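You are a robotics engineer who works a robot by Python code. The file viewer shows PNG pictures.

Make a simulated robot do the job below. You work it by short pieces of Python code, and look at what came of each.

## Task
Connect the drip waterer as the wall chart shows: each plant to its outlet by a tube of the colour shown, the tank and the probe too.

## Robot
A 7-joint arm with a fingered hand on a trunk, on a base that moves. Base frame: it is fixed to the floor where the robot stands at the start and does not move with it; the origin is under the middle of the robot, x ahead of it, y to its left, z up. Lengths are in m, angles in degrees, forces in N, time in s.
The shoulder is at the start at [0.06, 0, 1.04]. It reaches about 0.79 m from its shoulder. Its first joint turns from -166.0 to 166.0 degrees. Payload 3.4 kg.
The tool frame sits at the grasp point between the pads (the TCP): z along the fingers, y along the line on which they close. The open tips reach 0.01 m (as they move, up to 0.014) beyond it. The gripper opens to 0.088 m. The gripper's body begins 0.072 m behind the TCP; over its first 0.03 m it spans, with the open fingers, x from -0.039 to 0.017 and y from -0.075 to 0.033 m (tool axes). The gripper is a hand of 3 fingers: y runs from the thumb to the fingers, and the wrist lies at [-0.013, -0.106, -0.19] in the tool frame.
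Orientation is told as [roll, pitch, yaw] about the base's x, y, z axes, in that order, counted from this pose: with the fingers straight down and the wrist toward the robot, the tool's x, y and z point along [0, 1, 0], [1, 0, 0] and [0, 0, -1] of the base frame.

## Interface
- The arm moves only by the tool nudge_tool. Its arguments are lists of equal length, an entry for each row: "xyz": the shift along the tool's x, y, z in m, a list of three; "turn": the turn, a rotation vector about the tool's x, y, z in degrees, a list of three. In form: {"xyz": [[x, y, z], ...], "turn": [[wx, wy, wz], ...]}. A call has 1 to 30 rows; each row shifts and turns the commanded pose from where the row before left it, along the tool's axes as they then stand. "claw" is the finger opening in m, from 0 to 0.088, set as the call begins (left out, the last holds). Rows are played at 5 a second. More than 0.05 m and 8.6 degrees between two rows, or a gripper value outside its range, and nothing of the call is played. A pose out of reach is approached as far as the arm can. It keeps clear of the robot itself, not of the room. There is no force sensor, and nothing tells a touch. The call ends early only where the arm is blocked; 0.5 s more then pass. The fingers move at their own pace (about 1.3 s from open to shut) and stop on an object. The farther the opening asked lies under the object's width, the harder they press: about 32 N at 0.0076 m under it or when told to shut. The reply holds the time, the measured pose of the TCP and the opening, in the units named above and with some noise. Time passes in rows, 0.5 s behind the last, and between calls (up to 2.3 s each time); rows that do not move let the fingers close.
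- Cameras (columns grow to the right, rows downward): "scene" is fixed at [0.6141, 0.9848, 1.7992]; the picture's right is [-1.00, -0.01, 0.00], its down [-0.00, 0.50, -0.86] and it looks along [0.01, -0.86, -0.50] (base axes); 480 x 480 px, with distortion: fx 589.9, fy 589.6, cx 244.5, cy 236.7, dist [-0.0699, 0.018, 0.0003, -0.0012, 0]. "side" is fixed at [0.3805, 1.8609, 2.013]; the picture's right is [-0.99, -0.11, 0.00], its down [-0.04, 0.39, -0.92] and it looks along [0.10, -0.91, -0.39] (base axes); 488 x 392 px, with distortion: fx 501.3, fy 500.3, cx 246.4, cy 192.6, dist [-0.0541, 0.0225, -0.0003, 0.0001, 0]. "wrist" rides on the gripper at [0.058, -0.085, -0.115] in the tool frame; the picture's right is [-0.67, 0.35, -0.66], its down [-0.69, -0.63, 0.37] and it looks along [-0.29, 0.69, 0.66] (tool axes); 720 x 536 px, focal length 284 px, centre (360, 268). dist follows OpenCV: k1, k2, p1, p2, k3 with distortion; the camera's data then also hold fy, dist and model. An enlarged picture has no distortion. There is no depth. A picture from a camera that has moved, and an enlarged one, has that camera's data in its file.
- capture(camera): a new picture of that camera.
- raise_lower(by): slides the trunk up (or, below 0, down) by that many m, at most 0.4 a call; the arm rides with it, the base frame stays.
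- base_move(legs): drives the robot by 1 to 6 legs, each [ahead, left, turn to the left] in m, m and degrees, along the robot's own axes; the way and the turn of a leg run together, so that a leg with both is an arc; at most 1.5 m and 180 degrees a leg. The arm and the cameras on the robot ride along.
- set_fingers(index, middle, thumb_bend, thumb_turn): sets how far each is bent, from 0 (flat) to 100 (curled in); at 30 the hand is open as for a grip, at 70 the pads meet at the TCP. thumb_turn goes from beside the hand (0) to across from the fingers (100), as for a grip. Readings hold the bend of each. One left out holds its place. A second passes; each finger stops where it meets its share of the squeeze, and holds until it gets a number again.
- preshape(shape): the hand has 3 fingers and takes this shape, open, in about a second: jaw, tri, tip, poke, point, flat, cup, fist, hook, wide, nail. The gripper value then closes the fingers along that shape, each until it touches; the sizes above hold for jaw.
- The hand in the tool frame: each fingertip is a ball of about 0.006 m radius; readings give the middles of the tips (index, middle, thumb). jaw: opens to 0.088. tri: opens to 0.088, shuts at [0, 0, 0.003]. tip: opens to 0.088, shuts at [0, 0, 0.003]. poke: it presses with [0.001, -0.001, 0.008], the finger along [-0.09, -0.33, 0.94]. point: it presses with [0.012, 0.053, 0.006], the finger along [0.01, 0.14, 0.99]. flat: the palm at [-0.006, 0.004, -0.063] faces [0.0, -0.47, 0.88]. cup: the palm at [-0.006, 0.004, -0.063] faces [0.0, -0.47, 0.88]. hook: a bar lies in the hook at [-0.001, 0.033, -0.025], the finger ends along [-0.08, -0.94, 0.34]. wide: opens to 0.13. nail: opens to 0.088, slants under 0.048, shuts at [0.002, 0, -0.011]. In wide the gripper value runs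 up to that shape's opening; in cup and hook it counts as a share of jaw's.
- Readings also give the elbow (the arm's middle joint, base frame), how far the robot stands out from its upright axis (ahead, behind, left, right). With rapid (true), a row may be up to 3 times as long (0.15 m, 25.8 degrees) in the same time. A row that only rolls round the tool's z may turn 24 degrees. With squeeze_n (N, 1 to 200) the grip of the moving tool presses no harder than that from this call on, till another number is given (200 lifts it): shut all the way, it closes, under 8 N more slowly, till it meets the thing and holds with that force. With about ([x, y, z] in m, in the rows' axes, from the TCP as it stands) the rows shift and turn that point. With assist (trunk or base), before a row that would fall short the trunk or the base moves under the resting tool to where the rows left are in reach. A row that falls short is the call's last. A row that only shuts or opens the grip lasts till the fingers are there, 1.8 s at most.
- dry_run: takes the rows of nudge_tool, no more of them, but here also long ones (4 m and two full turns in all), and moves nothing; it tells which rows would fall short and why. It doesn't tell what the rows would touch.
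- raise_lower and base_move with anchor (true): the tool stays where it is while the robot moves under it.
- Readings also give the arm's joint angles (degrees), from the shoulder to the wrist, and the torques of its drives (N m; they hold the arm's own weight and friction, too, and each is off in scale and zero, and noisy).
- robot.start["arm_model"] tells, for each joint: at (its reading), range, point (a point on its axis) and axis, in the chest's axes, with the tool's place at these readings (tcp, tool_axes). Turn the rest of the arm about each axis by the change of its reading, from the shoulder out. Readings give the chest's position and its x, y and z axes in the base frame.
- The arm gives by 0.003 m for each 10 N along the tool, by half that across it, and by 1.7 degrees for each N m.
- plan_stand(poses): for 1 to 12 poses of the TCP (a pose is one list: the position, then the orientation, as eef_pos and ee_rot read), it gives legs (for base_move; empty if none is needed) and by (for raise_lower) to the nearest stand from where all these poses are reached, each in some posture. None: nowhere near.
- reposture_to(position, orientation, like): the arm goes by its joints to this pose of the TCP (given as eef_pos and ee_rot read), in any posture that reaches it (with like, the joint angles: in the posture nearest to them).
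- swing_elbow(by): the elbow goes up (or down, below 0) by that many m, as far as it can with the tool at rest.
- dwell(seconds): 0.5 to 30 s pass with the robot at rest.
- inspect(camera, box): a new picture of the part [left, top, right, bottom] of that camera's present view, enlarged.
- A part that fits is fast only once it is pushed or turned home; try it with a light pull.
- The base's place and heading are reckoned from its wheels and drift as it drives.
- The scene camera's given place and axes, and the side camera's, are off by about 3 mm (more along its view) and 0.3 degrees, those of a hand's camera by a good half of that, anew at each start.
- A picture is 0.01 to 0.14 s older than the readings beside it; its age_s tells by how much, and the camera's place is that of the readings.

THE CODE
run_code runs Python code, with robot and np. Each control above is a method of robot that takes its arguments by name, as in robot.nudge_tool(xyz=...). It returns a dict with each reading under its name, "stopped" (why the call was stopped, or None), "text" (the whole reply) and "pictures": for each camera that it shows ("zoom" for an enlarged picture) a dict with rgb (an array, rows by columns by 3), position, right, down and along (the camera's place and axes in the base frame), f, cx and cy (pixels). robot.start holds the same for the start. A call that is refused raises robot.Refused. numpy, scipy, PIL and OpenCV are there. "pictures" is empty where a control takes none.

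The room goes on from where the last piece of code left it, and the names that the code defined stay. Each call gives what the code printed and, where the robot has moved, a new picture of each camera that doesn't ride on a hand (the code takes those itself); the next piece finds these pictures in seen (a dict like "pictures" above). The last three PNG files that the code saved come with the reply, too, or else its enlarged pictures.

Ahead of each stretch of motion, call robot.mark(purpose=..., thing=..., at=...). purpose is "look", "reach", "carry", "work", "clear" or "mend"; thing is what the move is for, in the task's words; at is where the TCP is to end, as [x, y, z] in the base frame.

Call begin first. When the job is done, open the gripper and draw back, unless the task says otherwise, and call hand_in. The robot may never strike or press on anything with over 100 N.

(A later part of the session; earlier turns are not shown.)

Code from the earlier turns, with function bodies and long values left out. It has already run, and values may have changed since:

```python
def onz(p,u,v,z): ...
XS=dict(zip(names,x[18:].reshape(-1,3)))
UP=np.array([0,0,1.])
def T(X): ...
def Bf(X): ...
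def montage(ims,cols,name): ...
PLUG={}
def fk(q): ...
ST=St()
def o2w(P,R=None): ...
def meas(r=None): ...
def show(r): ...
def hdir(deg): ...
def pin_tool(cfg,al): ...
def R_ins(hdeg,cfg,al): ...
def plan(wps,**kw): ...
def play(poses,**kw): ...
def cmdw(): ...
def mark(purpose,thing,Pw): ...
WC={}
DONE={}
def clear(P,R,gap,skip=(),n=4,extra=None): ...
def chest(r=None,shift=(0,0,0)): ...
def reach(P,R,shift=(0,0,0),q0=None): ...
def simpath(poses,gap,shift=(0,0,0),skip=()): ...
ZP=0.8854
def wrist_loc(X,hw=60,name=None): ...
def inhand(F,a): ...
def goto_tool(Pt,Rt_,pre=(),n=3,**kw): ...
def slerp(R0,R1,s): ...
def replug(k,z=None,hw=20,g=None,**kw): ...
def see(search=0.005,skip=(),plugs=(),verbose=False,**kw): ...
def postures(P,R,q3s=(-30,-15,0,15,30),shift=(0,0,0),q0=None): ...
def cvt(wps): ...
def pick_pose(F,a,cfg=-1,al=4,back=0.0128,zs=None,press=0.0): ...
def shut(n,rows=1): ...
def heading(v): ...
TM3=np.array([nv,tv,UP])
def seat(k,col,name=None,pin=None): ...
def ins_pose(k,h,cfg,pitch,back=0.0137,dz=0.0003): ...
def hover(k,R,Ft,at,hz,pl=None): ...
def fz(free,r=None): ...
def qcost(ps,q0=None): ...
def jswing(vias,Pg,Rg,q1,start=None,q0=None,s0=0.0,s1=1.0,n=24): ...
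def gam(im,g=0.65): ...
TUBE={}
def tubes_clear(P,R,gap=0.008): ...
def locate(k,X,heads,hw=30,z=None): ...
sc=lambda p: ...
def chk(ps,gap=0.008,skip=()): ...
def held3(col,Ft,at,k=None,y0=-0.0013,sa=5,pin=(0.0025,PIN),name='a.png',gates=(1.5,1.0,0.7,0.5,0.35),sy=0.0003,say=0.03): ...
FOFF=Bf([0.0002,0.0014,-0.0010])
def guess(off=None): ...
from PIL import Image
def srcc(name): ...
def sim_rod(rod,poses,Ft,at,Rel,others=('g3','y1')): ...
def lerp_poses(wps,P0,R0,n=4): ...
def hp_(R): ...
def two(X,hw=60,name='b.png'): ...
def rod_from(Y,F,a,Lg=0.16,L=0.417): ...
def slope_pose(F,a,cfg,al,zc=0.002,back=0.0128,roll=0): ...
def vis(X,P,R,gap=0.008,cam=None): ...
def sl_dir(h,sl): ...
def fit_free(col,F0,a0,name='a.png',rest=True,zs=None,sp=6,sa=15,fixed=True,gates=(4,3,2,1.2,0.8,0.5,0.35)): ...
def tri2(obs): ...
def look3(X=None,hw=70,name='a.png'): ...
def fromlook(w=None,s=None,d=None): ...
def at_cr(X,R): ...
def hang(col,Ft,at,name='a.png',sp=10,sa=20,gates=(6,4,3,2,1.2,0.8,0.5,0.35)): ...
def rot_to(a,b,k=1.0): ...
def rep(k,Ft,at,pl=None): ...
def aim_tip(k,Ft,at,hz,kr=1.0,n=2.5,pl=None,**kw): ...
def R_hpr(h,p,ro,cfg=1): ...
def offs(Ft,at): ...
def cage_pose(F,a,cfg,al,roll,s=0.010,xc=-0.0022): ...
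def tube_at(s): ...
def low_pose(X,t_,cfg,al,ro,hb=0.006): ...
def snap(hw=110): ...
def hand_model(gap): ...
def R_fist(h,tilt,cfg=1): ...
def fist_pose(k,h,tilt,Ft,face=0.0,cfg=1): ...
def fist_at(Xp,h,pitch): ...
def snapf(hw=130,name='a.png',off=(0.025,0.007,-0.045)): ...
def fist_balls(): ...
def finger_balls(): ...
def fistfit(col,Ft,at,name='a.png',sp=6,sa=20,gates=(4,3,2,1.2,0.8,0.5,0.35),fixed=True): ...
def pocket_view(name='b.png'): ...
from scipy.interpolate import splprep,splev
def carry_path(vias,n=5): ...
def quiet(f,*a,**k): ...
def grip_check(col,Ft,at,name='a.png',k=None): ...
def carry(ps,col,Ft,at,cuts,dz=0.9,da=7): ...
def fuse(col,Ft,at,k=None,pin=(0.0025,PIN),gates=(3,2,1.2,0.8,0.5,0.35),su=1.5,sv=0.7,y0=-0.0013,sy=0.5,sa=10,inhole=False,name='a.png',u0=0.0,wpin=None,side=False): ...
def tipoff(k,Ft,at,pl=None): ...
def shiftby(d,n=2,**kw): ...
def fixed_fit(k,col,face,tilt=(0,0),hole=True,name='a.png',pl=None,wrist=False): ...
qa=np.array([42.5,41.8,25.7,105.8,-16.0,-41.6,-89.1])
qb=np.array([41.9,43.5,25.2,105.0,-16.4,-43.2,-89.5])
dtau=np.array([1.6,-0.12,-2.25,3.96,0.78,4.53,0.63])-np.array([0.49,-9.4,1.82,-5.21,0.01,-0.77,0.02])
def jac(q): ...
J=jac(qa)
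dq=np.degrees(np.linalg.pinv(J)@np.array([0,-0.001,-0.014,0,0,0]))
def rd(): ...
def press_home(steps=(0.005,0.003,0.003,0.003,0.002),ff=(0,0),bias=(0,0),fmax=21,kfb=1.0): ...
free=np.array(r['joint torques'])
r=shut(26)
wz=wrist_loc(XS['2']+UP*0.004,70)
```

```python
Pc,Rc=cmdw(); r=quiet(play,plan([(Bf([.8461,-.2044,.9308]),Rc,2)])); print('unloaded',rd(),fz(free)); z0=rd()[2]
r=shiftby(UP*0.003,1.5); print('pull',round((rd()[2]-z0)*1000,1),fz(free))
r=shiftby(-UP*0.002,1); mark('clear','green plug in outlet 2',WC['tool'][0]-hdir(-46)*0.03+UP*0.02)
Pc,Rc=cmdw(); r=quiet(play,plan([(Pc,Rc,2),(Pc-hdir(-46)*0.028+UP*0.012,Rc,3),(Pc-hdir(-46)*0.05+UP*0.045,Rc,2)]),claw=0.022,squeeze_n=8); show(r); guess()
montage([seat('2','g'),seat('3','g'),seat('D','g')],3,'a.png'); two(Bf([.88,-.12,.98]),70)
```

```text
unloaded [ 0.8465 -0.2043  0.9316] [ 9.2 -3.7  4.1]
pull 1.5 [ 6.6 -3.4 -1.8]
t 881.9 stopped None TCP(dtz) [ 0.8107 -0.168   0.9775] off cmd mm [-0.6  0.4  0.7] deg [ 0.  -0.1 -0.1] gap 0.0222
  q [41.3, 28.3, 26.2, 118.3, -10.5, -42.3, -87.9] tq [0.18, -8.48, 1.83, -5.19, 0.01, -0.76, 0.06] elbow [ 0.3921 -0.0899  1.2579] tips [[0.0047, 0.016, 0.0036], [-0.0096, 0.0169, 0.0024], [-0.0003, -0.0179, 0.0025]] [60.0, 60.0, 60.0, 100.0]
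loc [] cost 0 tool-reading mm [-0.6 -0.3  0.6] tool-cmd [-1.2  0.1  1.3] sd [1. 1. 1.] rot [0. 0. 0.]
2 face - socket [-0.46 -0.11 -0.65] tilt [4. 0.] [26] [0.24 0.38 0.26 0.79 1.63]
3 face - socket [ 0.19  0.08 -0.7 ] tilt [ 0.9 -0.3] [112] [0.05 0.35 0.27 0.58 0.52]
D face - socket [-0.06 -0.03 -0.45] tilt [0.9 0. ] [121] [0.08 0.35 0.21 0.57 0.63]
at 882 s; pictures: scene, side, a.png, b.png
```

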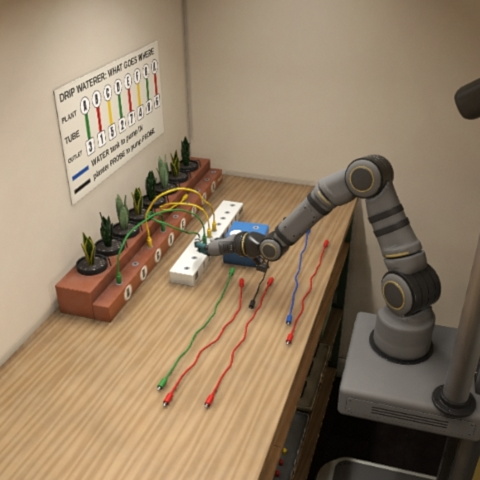

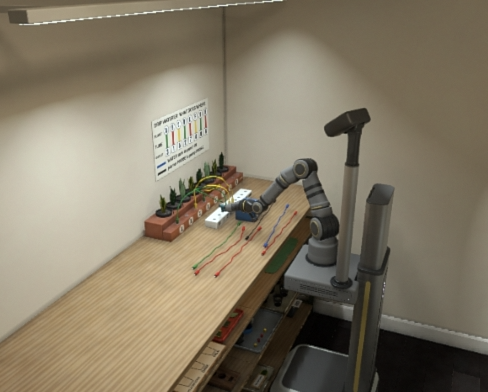

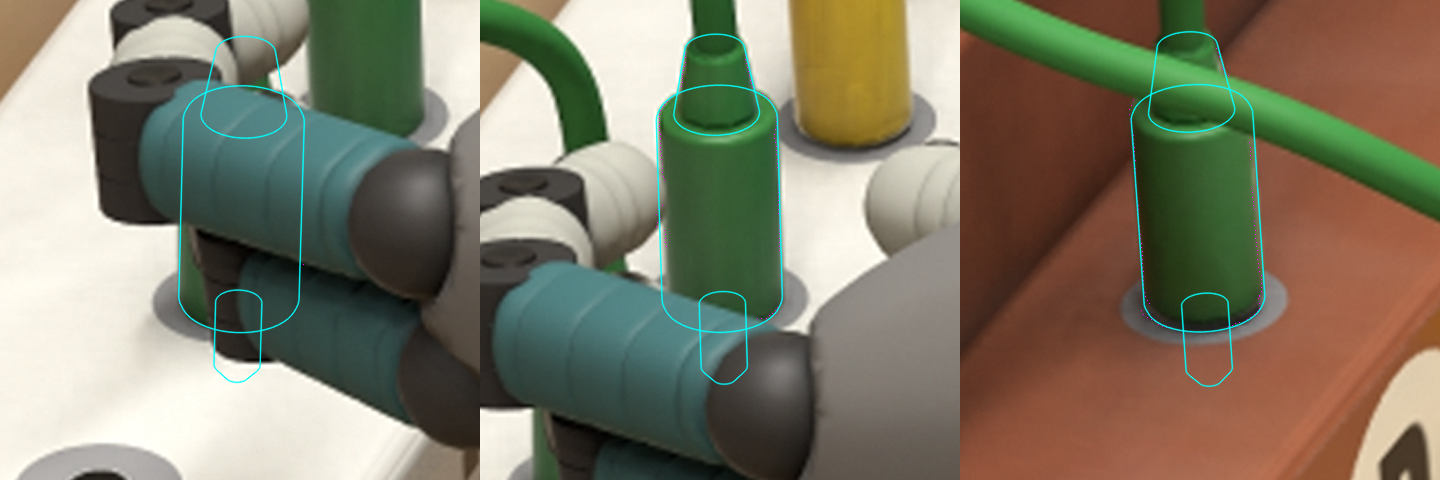

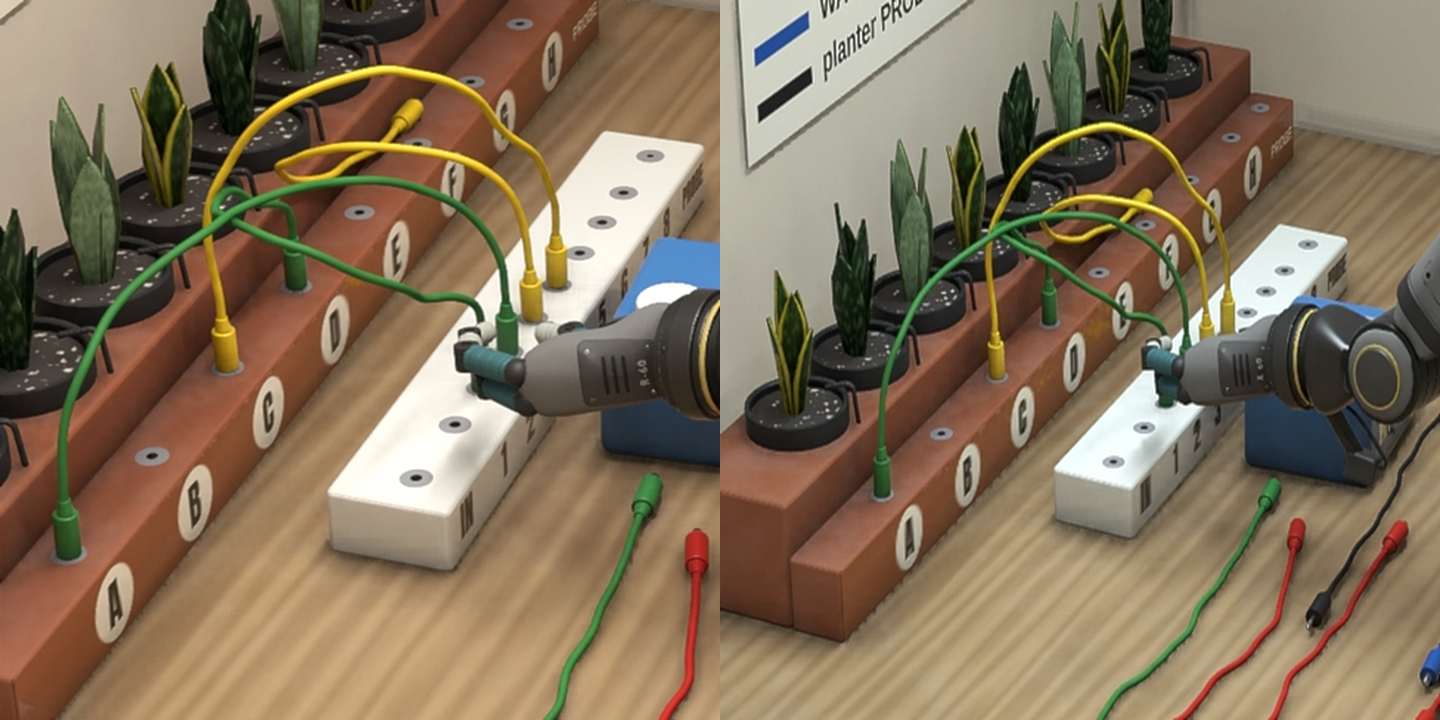

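```python
print({k:DONE[k] for k in DONE} if isinstance(DONE,dict) else DONE)
if isinstance(DONE,dict): DONE['2']='g'
else: DONE.add('2')
sp_=sc(robot.capture(camera='scene')['pictures']['scene']); X=onz(sp_,241.5,283,ZP); print(T(X))
montage([locate('r1b',X,[-120,-105,-90],hw=8),replug('r1a',hw=14),replug('g2b',hw=14),replug('r2b',hw=14)],4,'a.png')
F,a=PLUG['r1b']; Pk,Rk=pick_pose(F,a,cfg=-1,al=4,back=0.0135); print(T(Pk),reach(Pk,Rk)[0],[np.round(q).astype(int).tolist() for q in postures(Pk,Rk,q3s=(0,20))[:4]],clear(Pk,Rk,0.023))
TUBE['g1']=np.array(splev(np.linspace(0,1,100),splprep(np.array([XS['D']+UP*0.032,Bf([.985,-.25,.99]),Bf([1.0,-.20,1.02]),Bf([.975,-.16,1.035]),Bf([.92,-.18,1.01]),Bf([.87,-.195,.985]),Bf([.848,-.202,.972]),XS['2']+UP*0.032]).T,s=0)[0])).T
for h in (-30,-20,-10,0,10):
    for p in (6,):
        P,R=ins_pose('B',h,-1,p); print(h,p,reach(P,R)[0],[np.round(q).astype(int).tolist() for q in postures(P,R,q3s=(0,))[:2]],clear(P,R,0.008,n=3),[(k,n,float(v)) for k,n,v in tubes_clear(P+UP*0.02,R) if v<60])
```

```text
{'5': 'y', 'C': 'y', '4': 'y', '3': 'g', 'A': 'g', 'D': 'g'}
[ 0.6998 -0.1296  0.8854]
r1b [ 0.7035 -0.1423  0.8853] yaw -73.4 pitch -0.6 [115] 13.5
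r1a [0.7224 0.3311 0.8854] yaw 89.6 pitch 0.2 [134] 6.6
g2b [ 0.7427 -0.1865  0.8853] yaw -83.6 pitch -0.4 [115] 9.8
r2b [ 0.6269 -0.1702  0.8853] yaw -90.7 pitch -0.2 [107] 13.7
[ 0.699  -0.1272  0.8901] 0.363 [[43, 21, 20, 116, 46, 20, -85], [25, 20, 0, 116, 58, 25, -93], [25, 20, 0, 116, -122, -25, 87], [43, 21, 20, 116, -134, -20, 95]] [('mtip-table', 2.2), ('mid-table', 7.6), ('flange-tank', 55.8), ('palm-tank', 56.7)]
-30 6 0.613 [] [('mid-ledge', 0.2), ('mtip-ledge', 1.2), ('ttip-ledge', 9.3)] [('g3', 'thumb', 33.2)]
-20 6 0.578 [] [('mid-ledge', 0.2), ('mtip-ledge', 1.2), ('ttip-ledge', 9.3)] [('g3', 'thumb', 40.2)]
-10 6 0.549 [[-7, 73, 0, 49, -106, 57, -149], [-7, 73, 0, 49, 74, -57, 31]] [('mid-ledge', 0.2), ('mtip-ledge', 1.2), ('ttip-ledge', 9.3)] [('g3', 'thumb', 48.0)]
0 6 0.525 [[-4, 66, 0, 62, -122, 50, -136], [-4, 66, 0, 62, 58, -50, 44]] [('mid-ledge', 0.2), ('mtip-ledge', 1.2), ('palm-pump', 5.5)] [('g3', 'thumb', 54.2), ('y1', 'mid', 52.7)]
10 6 0.509 [[0, 62, 0, 70, -140, 44, -123], [0, 62, 0, 69, 40, -44, 57]] [('mid-ledge', -0.1), ('mtip-ledge', 1.2), ('palm-pump', 2.4)] [('g3', 'thumb', 58.6), ('y1', 'mid', 45.4)]
at 882 s; pictures: a.png
```

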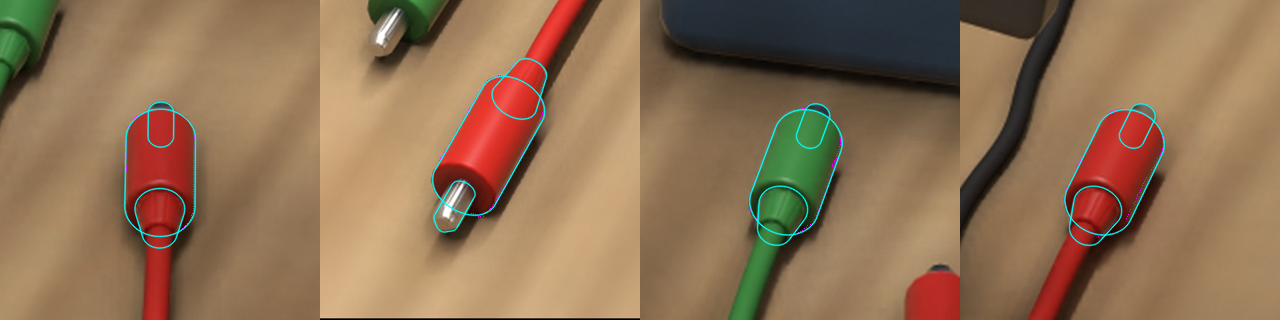

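```python
def approach(key,cfg,q1,vias=(),back=0.0145,hi=0.022,s0=0.0,s1=0.92,go=True,lim=22,thing='',zs=None,w=0.55,mincl=1.0,al=4):
    F,a=PLUG[key]; Pk,Rk=pick_pose(F,a,cfg=cfg,al=al,back=back,zs=zs); Pa=Pk+UP*hi
    wp=jswing(list(vias)+[(0.88,Pa+UP*0.02)],Pa,Rk,q1,s0=s0,s1=s1); ps=plan(cvt([(P,R,w) for P,R,_ in wp])); chk(ps,0.023)
    if not go or qcost(ps)[0]>lim or simpath(ps,0.023)[1][0][1]<mincl or qcost(ps)[3]>0.002: print('NOT PLAYED'); WC['ps']=ps; return None
    mark('reach',thing,Pk); r=play(ps,claw=0.023,squeeze_n=20); quiet(guess); F,a=fit_free(key[0],F,a,zs=zs); PLUG[key]=(F,a); f,b=inhand(F,a); print(np.round(f*1000,1),np.round(b,3)); return r
approach('r1b',-1,[25,20,0,116,58,25,-93],vias=[(0.3,Bf([.775,-.14,1.0]))],thing='red plug for plant B',s0=0.05)
montage([seat('2','g'),seat('3','g'),seat('4','y'),seat('5','y')],4,'b.png')
```

```text
qcost (np.float64(13.857355212067151), np.float64(283.59948163475235), np.float64(2.595049110354289), 8.786907761318081e-05, [18, 16, -8, 115, 55, 28, -89])
sim (17, [('mtip-table', 25.2), ('mid-table', 30.6), ('ttip-tank', 34.4), ('thumb-tank', 36.2), ('mtip-tube2', 40.4)], [18, 16, -8, 115, 55, 28, -89], 0.0001)
tubes {'g3': ('ttip', 74.4), 'y2': ('ttip', 106.9), 'y1': ('ttip', 112.0), 'g1': ('mtip', 44.2)}
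t 885.8 stopped None TCP(dtz) [ 0.699  -0.1271  0.9141] off cmd mm [0.5 0.6 1. ] deg [-0.   0.2 -0.1] gap 0.0229
  q [2.3, 17.8, -24.8, 115.0, 61.2, 31.7, -91.4] tq [0.65, -7.06, 0.0, -6.31, 0.25, 0.04, 0.0] elbow [ 0.3776 -0.0208  1.2826] tips [[0.0047, 0.016, 0.0036], [-0.0096, 0.0169, 0.0024], [-0.0003, -0.0179, 0.0025]] [60.0, 60.0, 60.0, 100.0]
[ 0.7038 -0.1428  0.885 ] head -73.1 slope 1.0 [103, 124] 16.7 [0.05 0.11 0.09 0.29 0.31]
[-15.2   0.4  28.3] [-0.996  0.002  0.089]
2 face - socket [-0.07  0.01 -0.38] tilt [ 3.8 -0.5] [144] [0.07 0.35 0.23 0.58 0.49]
3 face - socket [ 0.13  0.05 -0.47] tilt [ 1.4 -0.5] [143] [0.06 0.35 0.23 0.57 0.46]
4 face - socket [ 0.11  0.02 -0.72] tilt [-0.6  0.1] [104] [0.07 0.35 0.22 0.59 0.52]
5 face - socket [-0.13 -0.03  0.79] tilt [ 1.4 -0.2] [110] [0.06 0.36 0.23 0.57 0.51]
at 886 s; pictures: scene, side, a.png, b.png
```

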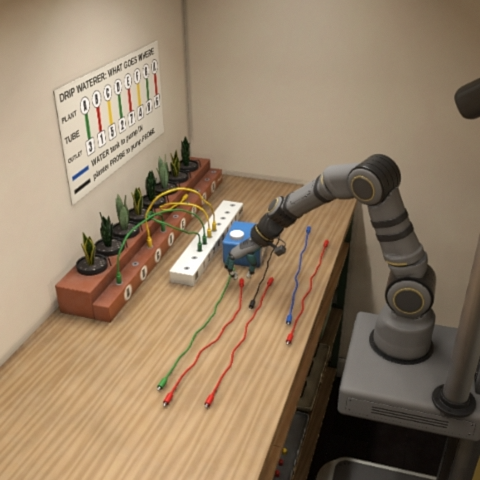

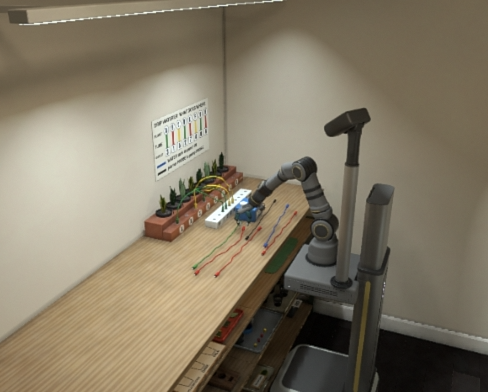

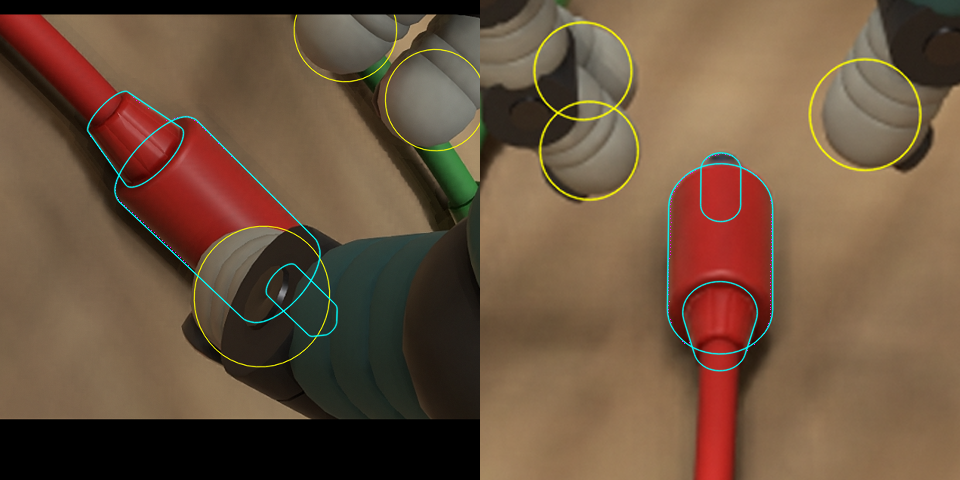

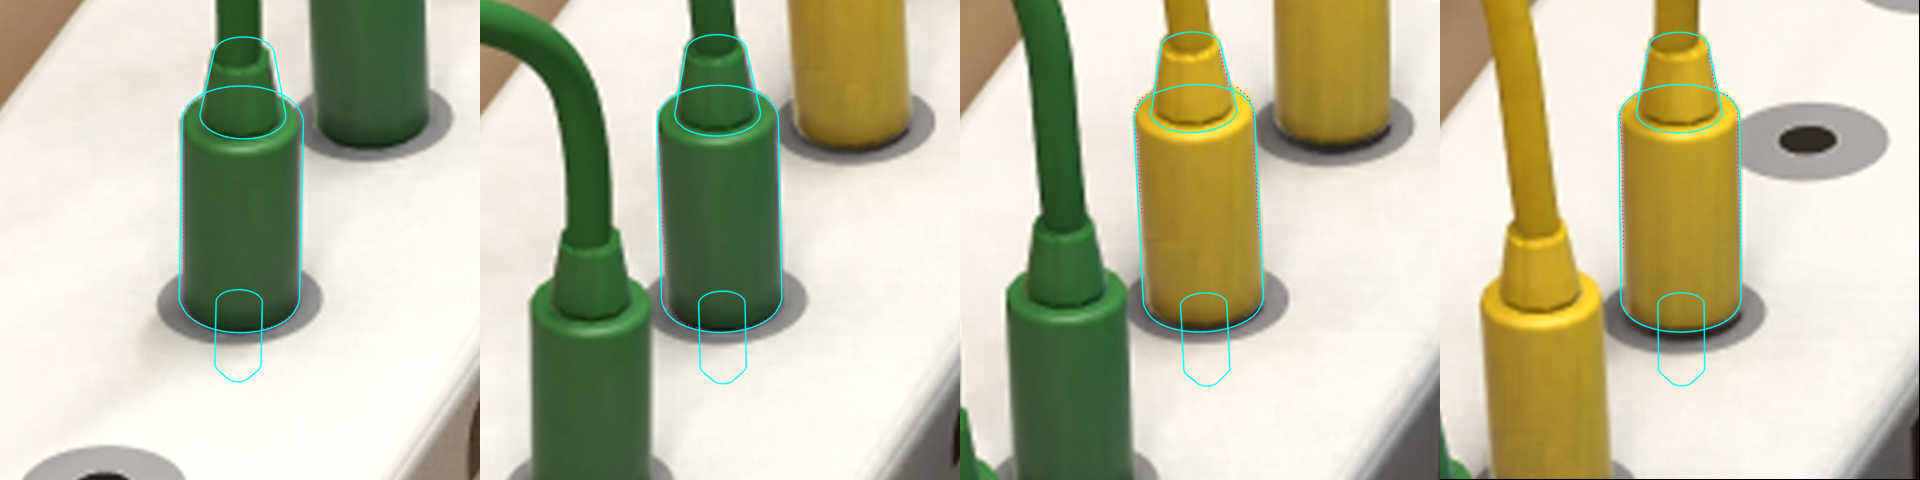

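```python
def pickup(key,cfg,back=0.0145,n=6,zs=None,al=4,press=0.0032):
    F,a=PLUG[key]; col=key[0]; Pk,Rk=pick_pose(F,a,cfg=cfg,al=al,back=back,press=press,zs=zs)
    r=quiet(goto_tool,Pk,Rk,pre=[(Pk+UP*0.012,Rk,2.5)],n=2.5,claw=0.023,squeeze_n=6); print('down',rd(),r['stopped']); quiet(shut,n,2)
    Pc,Rc=cmdw(); r=quiet(play,plan([(Pc+UP*0.008,Rc,2),(Pc+UP*0.022,Rc,2)]))
    Ft,at,z,al_=grip_check(col,np.array([cfg*back-0.002,-0.0013,0.005]),pin_tool(cfg,al)); return Ft,at
def route(k,h,cfg,pitch,q1,vias,Ft,at,hz=0.010,s0=0.0,s1=0.7,w=0.7,pl=None,verbose=True):
    Rend=R_ins(h,cfg,pitch); Pend=hover(k,Rend,Ft,at,hz,pl); wp=jswing(vias,Pend,Rend,q1,s0=s0,s1=s1); ps=plan(cvt([(P,R,w) for P,R,_ in wp]))
    if verbose:
        print('hand',[hp_(R)[:3] for P,R,_ in wp[2::3]]); print('plug',[(round(heading(R@at)),round(np.degrees(np.arcsin(-(R@at)[2])))) for P,R,_ in wp[2::3]]); chk(ps,0.008)
    return ps,Pend,wp
Ft,at=pickup('r1b',-1)
vias=[(0.2,Bf([.715,-.10,.955])),(0.55,Bf([.80,-.05,.995])),(0.85,Bf([.94,-.07,.985]))]
for q1 in ([-5,64,0,58,62,-48,40],[-5,64,0,58,-118,48,-140]):
    ps,Pend,wp=route('B',-3,-1,7,q1,vias,Ft,at)
```

```text
down [ 0.6989 -0.1266  0.8908] None
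  t 890.8 z 5.16 al 10.2 face x -17.3 n [50] cost 2.2 gap 0.0069 [[0.0053, 0.0098, 0.0041], [-0.0092, 0.0089, 0.0027], [0.0003, -0.0109, 0.0028]]
hand [[21, 85, 5], [27, 78, 8], [21, 67, 11], [14, 54, 12], [9, 42, 10], [1, 25, 4], [-3, 7, 0], [-3, 7, 0], [-3, 7, 0]]
plug [(-95, 13), (-108, 19), (-124, 30), (-138, 44), (-147, 56), (-165, 75), (3, 87), (3, 87), (3, 87)]
qcost (np.float64(10.61811344572454), np.float64(491.3059236359125), np.float64(0.9352157666402137), 9.165661341915486e-05, [-13, 64, -15, 62, 75, -44, 41])
sim (27, [('ttip-box', 19.0), ('ttip-pots', 19.5), ('itip-pots', 20.8), ('mtip-box', 21.2), ('mid-ledge', 25.1)], [-13, 64, -15, 62, 75, -44, 41], 0.0001)
tubes {'g3': ('thumb', 53.7), 'y2': ('mid', 143.4), 'y1': ('mid', 54.5), 'g1': ('index', 65.7)}
hand [[-75, 61, -19], [-64, 45, -37], [-46, 25, -64], [-27, 16, -57], [-14, 15, -35], [-4, 18, -7], [-3, 7, 0], [-3, 7, 0], [-3, 7, 0]]
plug [(-34, -12), (-5, -15), (33, 1), (60, 30), (79, 54), (133, 79), (3, 87), (3, 87), (3, 87)]
qcost (np.float64(13.209001521618362), np.float64(510.87528225551875), np.float64(31.0), 7.172513185487608e-05, [-24, 70, -37, 62, -88, 35, -137])
sim (40, [('ttip-box', 19.0), ('ttip-pots', 19.5), ('itip-pots', 20.8), ('mtip-box', 21.2), ('mtip-table', 24.5)], [-24, 70, -37, 62, -88, 35, -137], 0.0001)
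tubes {'g3': ('thumb', 53.7), 'y2': ('mid', 143.4), 'y1': ('mid', 54.5), 'g1': ('index', 65.8)}
at 891 s; pictures: scene, side, a.png
```

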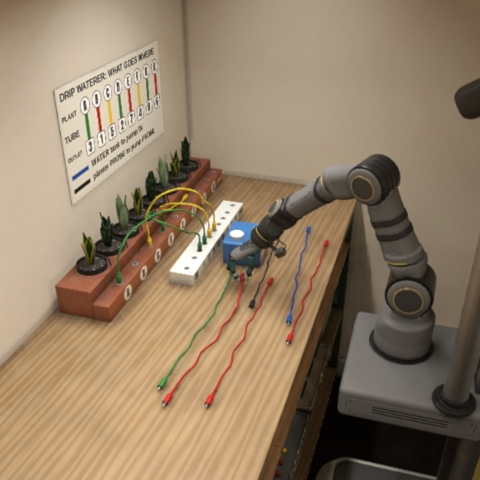

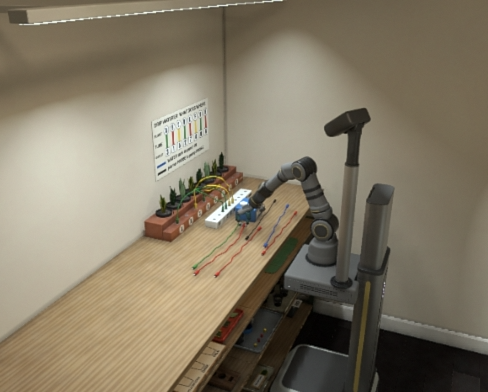

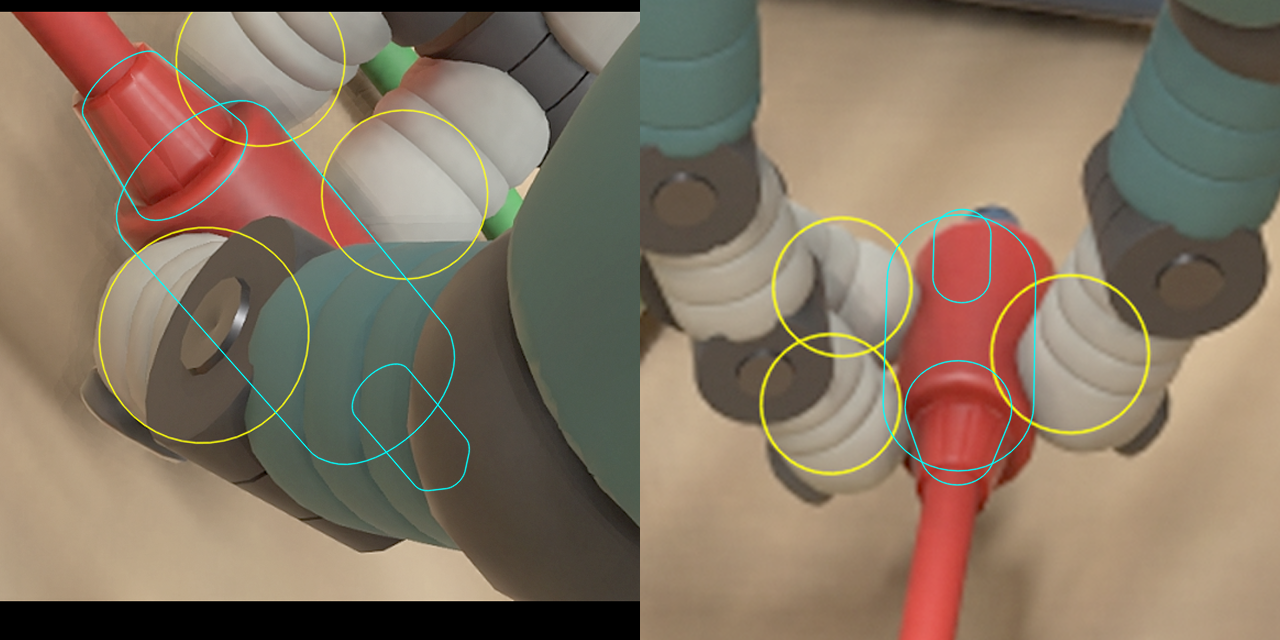

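```python
quiet(guess); Ft,at=fuse('r',np.array([-0.0165,-0.0022,0.005]),np.array([-0.995,-0.07,0.06]),u0=1.2,sv=1.5)
Pw,Rw=WC['tool']; Rend=R_ins(-3,-1,7); Pend=hover('B',Rend,Ft,at,0.010)
def lin_route(vias,Pend,Rend,s0=0.0,s1=0.7,mid=None,n=24,w=0.7):
    P0,R0=WC['tool']; S=[0]+[v[0] for v in vias]+[1]; PP=np.array([P0]+[v[1] for v in vias]+[Pend]); out=[]
    for s in np.linspace(0,1,n+1)[1:]:
        u=np.clip((s-s0)/(s1-s0),0,1); R=slerp(R0,Rend,u) if mid is None else slerp(slerp(R0,mid,u),slerp(mid,Rend,u),u)
        out.append((np.array([np.interp(s,S,PP[:,i]) for i in range(3)]),R,w))
    return out
def descr(wp,at): print('hand',[hp_(R)[:3] for P,R,_ in wp[2::3]]); print('plug',[(round(heading(R@at)),round(np.degrees(np.arcsin(-(R@at)[2])))) for P,R,_ in wp[2::3]])
vias=[(0.2,Bf([.72,-.10,.96])),(0.55,Bf([.81,-.05,1.0])),(0.85,Bf([.94,-.07,.985]))]
wp=lin_route(vias,Pend,Rend); descr(wp,at); ps=plan(cvt(wp)); chk(ps)
```

```text
in hand F [-0.0179 -0.0023  0.007 ] a [-0.9925 -0.0875  0.0759] alpha 4.4 behind [24.3  9.9 17.6] outward [1.1 3.6 2.8] give [-2.4 -1.5 -2.7] sd [0.42 0.29 0.52 0.59 0.79] [52, 32]
  cost 3.5 shift [ 1.15 -1.45] Mt [-5.9 -1.2  6.1] tool-cmd [-1.1  1.8 -2.2]
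hand [[33, 75, 13], [31, 58, 21], [25, 42, 23], [16, 27, 18], [5, 14, 8], [-3, 7, 0], [-3, 7, 0], [-3, 7, 0]]
plug [(-92, 13), (-104, 28), (-115, 45), (-128, 63), (-156, 80), (115, 84), (115, 84), (115, 84)]
qcost (np.float64(71.33482352197947), np.float64(747.2440914442248), np.float64(0.8241115775099865), 0.1290859913629326, [-37, 92, -80, 60, 164, -17, 11])
sim (23, [('ttip-pots', 16.1), ('ttip-box', 16.1), ('itip-pots', 17.4), ('mtip-box', 17.8), ('mtip-table', 27.5)], [-37, 92, -80, 60, 164, -17, 11], 0.059)
tubes {'g3': ('thumb', 53.2), 'y2': ('mid', 142.0), 'y1': ('mid', 50.6), 'g1': ('index', 63.2)}
at 891 s; pictures: a.png
```

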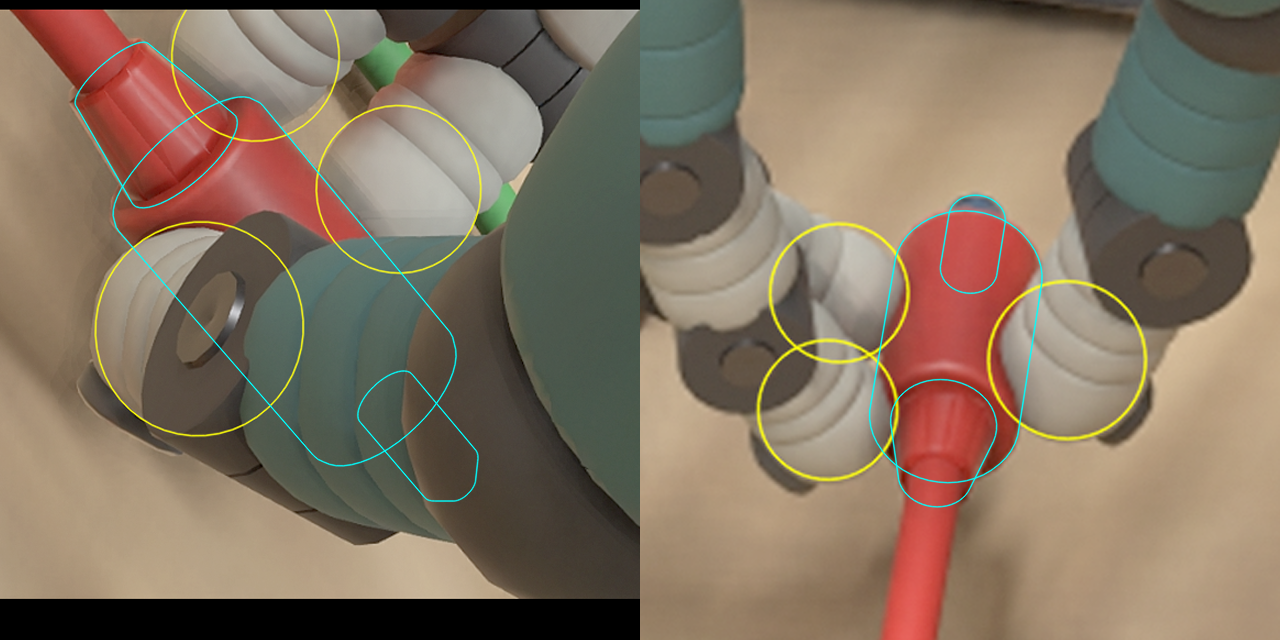

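```python
Pw,Rw=WC['tool']; F,a=Pw+Rw@Ft,Rw@at; Pc,Rc=cmdw(); ah=np.array([a[0],a[1],0]); ah/=np.linalg.norm(ah)
mark('mend','red plug for plant B',Pw-UP*0.02)
r=quiet(play,plan([(Pc-UP*0.0175,Rc,2.5)])); print(rd())
Pc,Rc=cmdw(); r=quiet(play,plan([(Pc+UP*0.0005,Rc,2),(Pc+UP*0.002+ah*0.0022,Rc,1.5)]),claw=0.021,squeeze_n=6); print(rd()); quiet(guess)
F,a=fit_free('r',F-UP*(F[2]-ZP),ah,name='b.png'); f,b=inhand(F,a); print(np.round(f*1000,1),np.round(b,3))
if abs(f[1])<0.003 and WC['ne'][0]>40:
    Pk,Rk=pick_pose(F,a,cfg=-1,al=4,back=0.0128,press=0.004); r=quiet(goto_tool,Pk,Rk,n=2); print('down',rd()); quiet(shut,6,2); quiet(guess,FOFF+UP*0.004)
    Ft,at=fuse('r',np.array([-0.0148,-0.0013,0.005]),pin_tool(-1,4),u0=1.0,sv=1.5)
```

```text
[ 0.6991 -0.1265  0.8925]
[ 0.6992 -0.1283  0.8943]
[ 0.7008 -0.1446  0.8856] head -75.5 slope 5.6 [90, 60] 10.5 [0.07 0.13 0.1  0.38 0.56]
[-14.8  -3.1   8.9] [-0.984 -0.038  0.173]
at 894 s; pictures: scene, side, b.png
```

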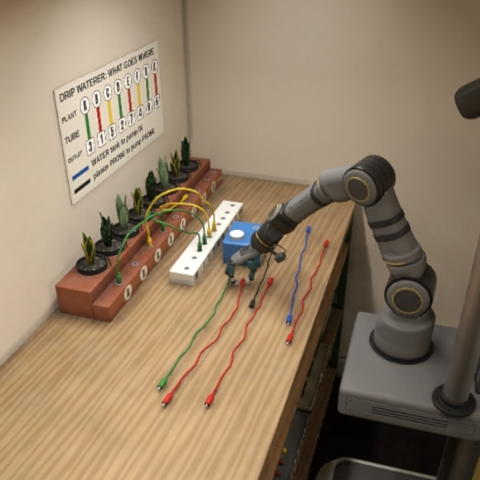

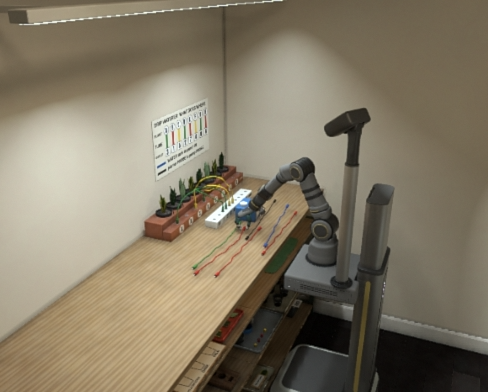

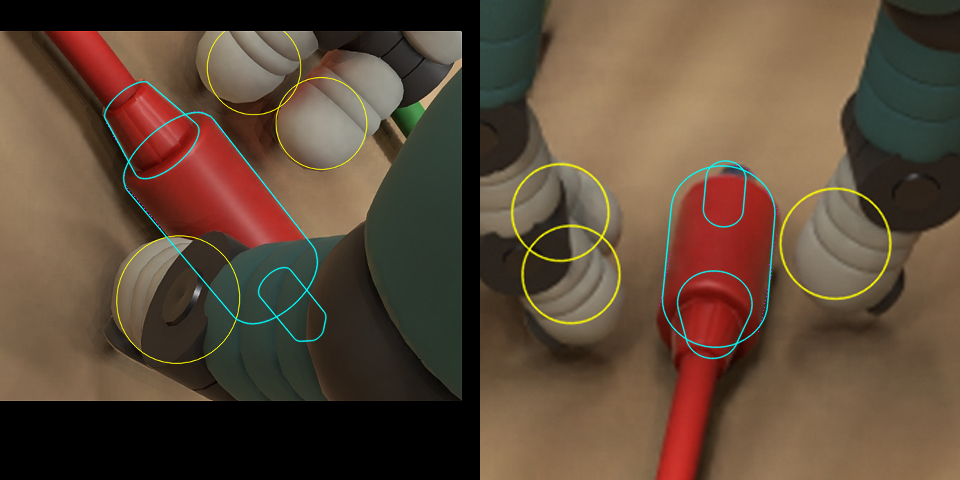

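```python
Pw,Rw=WC['tool']; FOFF=Bf([-0.001,0.0025,-0.001])
r=shiftby(-UP*0.0072-Rw[:,1]*0.0006,2); print('down',rd(),np.round((rd()-T(cmdw()[0]))*1000,1)); quiet(shut,6,2); quiet(guess,FOFF+UP*0.004)
Ft,at=fuse('r',np.array([-0.015,-0.0013,0.005]),pin_tool(-1,4),sv=1.5,name='b.png')
Pc,Rc=cmdw(); r=quiet(play,plan([(Pc+UP*0.008,Rc,2),(Pc+UP*0.02,Rc,1.5)])); quiet(guess); Ft,at=fuse('r',Ft,at,sv=1.5); print(ST.last['fingertips'])
```

```text
down [ 0.6994 -0.1281  0.8909] [0.8 2.4 3.7]
in hand F [-0.0159 -0.004   0.0069] a [-0.9837 -0.1648  0.0718] alpha 4.2 behind [23.2  9.3 14.7] outward [2.2 3.  2.1] give [-1.4 -1.5 -1.4] sd [0.38 0.27 0.47 0.61 0.78] [66, 44]
  cost 6.1 shift [0.72 0.29] Mt [-4.  -2.   6.1] tool-cmd [-1.6  2.1  3.2]
in hand F [-0.016  -0.0031  0.0069] a [-0.9851 -0.1553  0.0739] alpha 4.3 behind [22.4  7.6 15. ] outward [1.9 2.  2.7] give [-2.3 -3.1 -2. ] sd [0.4  0.28 0.49 0.77 1.19] [54, 34]
  cost 3.1 shift [0.53 0.32] Mt [-4.2 -1.2  6. ] tool-cmd [-1.5  2.2 -0.7]
[[0.0044, 0.0103, 0.0035], [-0.0101, 0.0072, 0.0044], [0.0003, -0.0116, 0.003]]
at 898 s; pictures: scene, side, b.png, a.png
```

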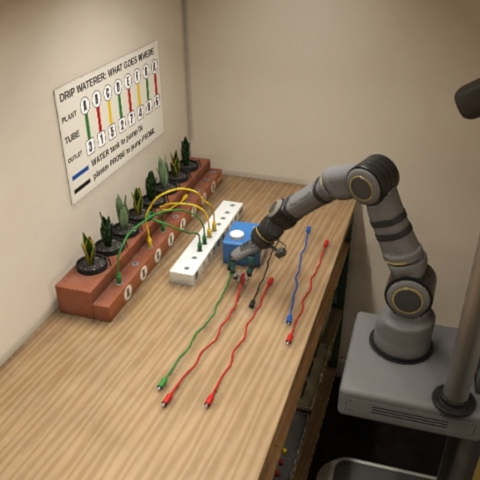

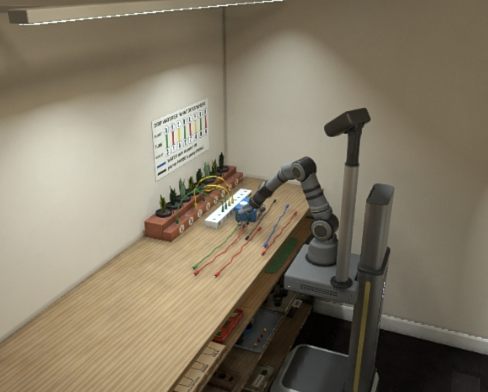

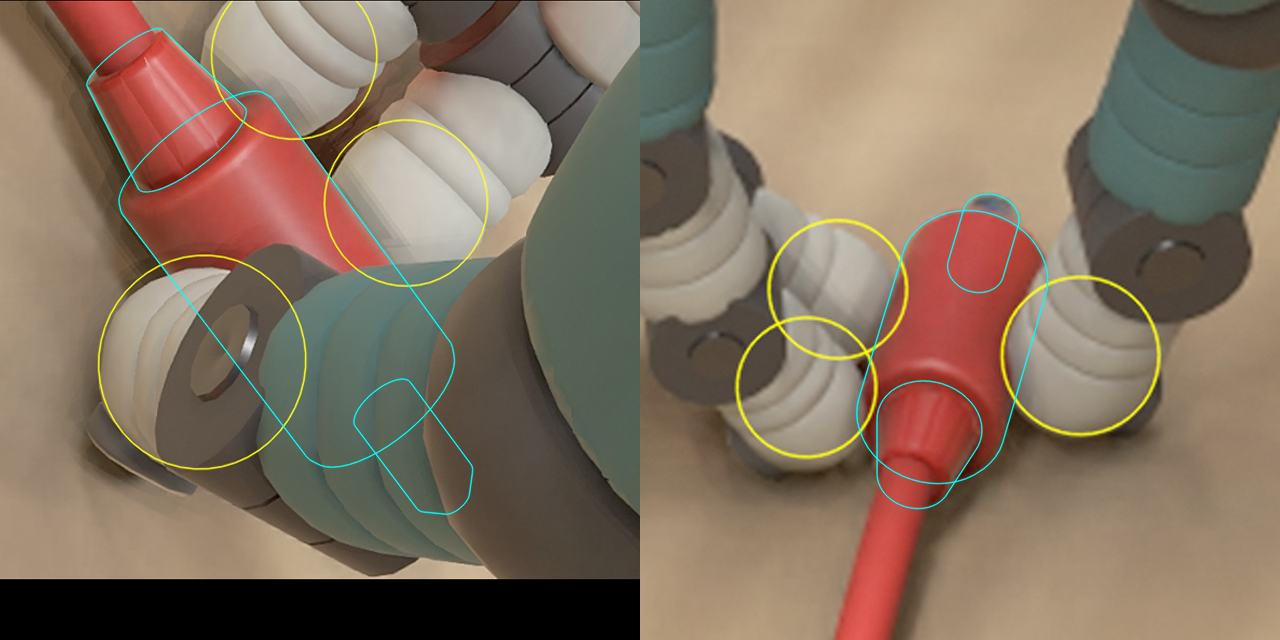

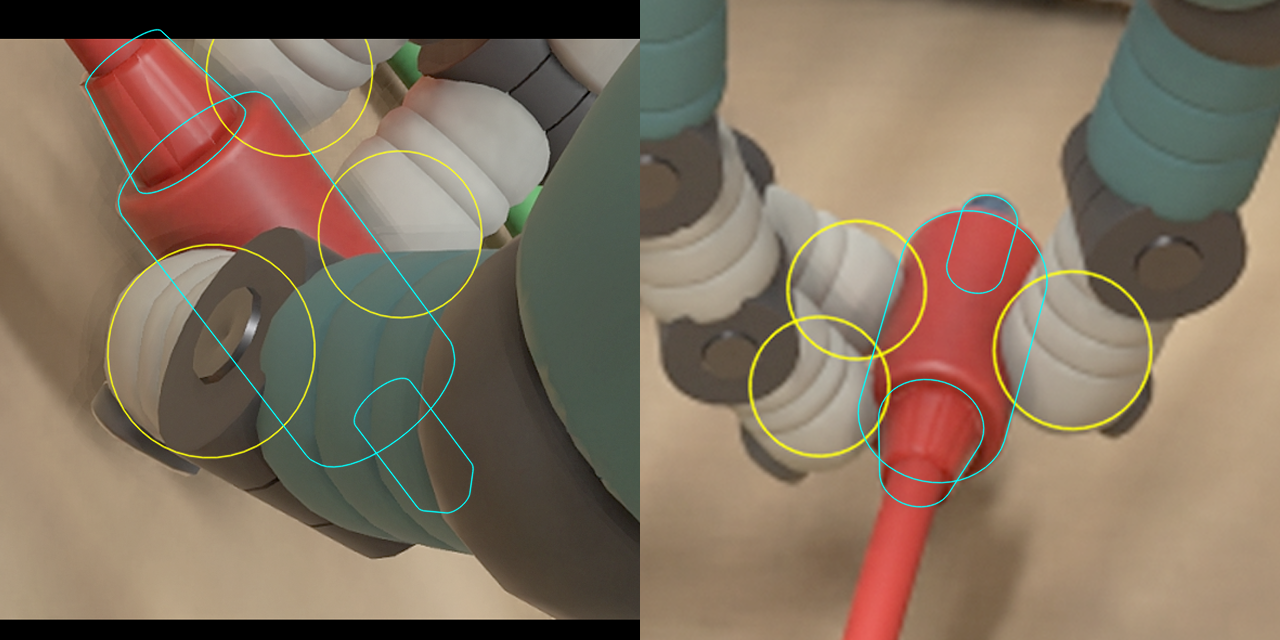

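```python
def grip_check(col,Ft,at,name='a.png',k=None):
    quiet(guess); F2,a2=quiet(held3,col,Ft,at,k=k,name=name,gates=(2,1.2,0.8,0.5,0.35),sa=8,say=0.12); M=F2-0.012*a2
    z=(M[2]+(-0.001-M[0])*a2[2]/a2[0])*1000; al=np.degrees(np.arctan2(a2[2],abs(a2[0]))); print('  t',ST.last['clock'],'z',round(z,2),'al',round(al,1),'ay',round(a2[1],2),'face x',round(F2[0]*1000,1),'n',WC['ne'],'cost',round(WC['so'].cost,1),'gap',ST.last['finger_gap'],np.round(np.array(ST.last['fingertips'])[:,1]*1000,1)); return F2,a2,z,al
vias=[(0.2,Bf([.715,-.10,.955])),(0.55,Bf([.80,-.05,.995])),(0.85,Bf([.94,-.07,.985]))]
ps,Pend,wp=route('B',-3,-1,7,[-5,64,0,58,62,-48,40],vias,Ft,at,w=0.5,s1=0.85,hz=0.009)
if qcost(ps)[0]<20:
    mark('carry','red plug for plant B',Pend); n=len(ps); Ft,at=carry(ps,'r',Ft,at,[int(n*0.45)],dz=1.3,da=12); two(Bf([.90,-.03,1.0]),65)
```

```text
hand [[9, 85, 5], [23, 80, 8], [22, 72, 12], [18, 61, 14], [15, 52, 14], [8, 40, 12], [1, 22, 5], [-3, 7, 0], [-3, 7, 0]]
plug [(-100, 6), (-111, 11), (-125, 20), (-137, 31), (-147, 41), (-161, 54), (170, 72), (104, 81), (104, 81)]
qcost (np.float64(9.049863337048677), np.float64(426.6481102990299), np.float64(0.0016914345253709606), 9.620572561133742e-05, [-7, 65, -5, 60, 68, -48, 39])
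sim (23, [('ttip-box', 15.1), ('ttip-pots', 16.0), ('itip-pots', 17.3), ('itip-box', 17.4), ('mid-ledge', 23.9)], [-7, 65, -5, 60, 68, -48, 39], 0.0001)
tubes {'g3': ('thumb', 56.0), 'y2': ('mid', 141.6), 'y1': ('mid', 49.6), 'g1': ('index', 64.2)}
  t 898.1 z 5.58 al 7.5 ay -0.11 face x -15.9 n [59] cost 2.6 gap 0.0065 [ 10.3   7.2 -11.6]
  t 900.8 z 5.71 al 2.5 ay -0.1 face x -16.3 n [49] cost 1.3 gap 0.0092 [  9.6   8.1 -11.4]
  t 904.1 z 5.71 al 2.5 ay -0.04 face x -16.3 n [0] cost 0.1 gap 0.0 [ 5.6  3.  -5.1]
halt at row 23 of 23 None
t 904.1 stopped None TCP(dtz) [ 0.9773 -0.078   0.9655] off cmd mm [-2.   1.9 -0.4] deg [ 0.1 -0.3 -0.2] gap 0.0
  q [-10.9, 65.2, -11.8, 59.9, 73.4, -45.5, 39.7] tq [0.24, -12.85, -0.73, -6.24, -0.39, -0.49, 0.06] elbow [0.5179 0.0354 1.1248] tips [[0.0046, 0.0056, 0.0032], [-0.0087, 0.003, 0.0036], [-0.0001, -0.0051, 0.0023]] [70.0, 71.0, 70.0, 100.0]
at 904 s; pictures: scene, side, a.png, b.png
```

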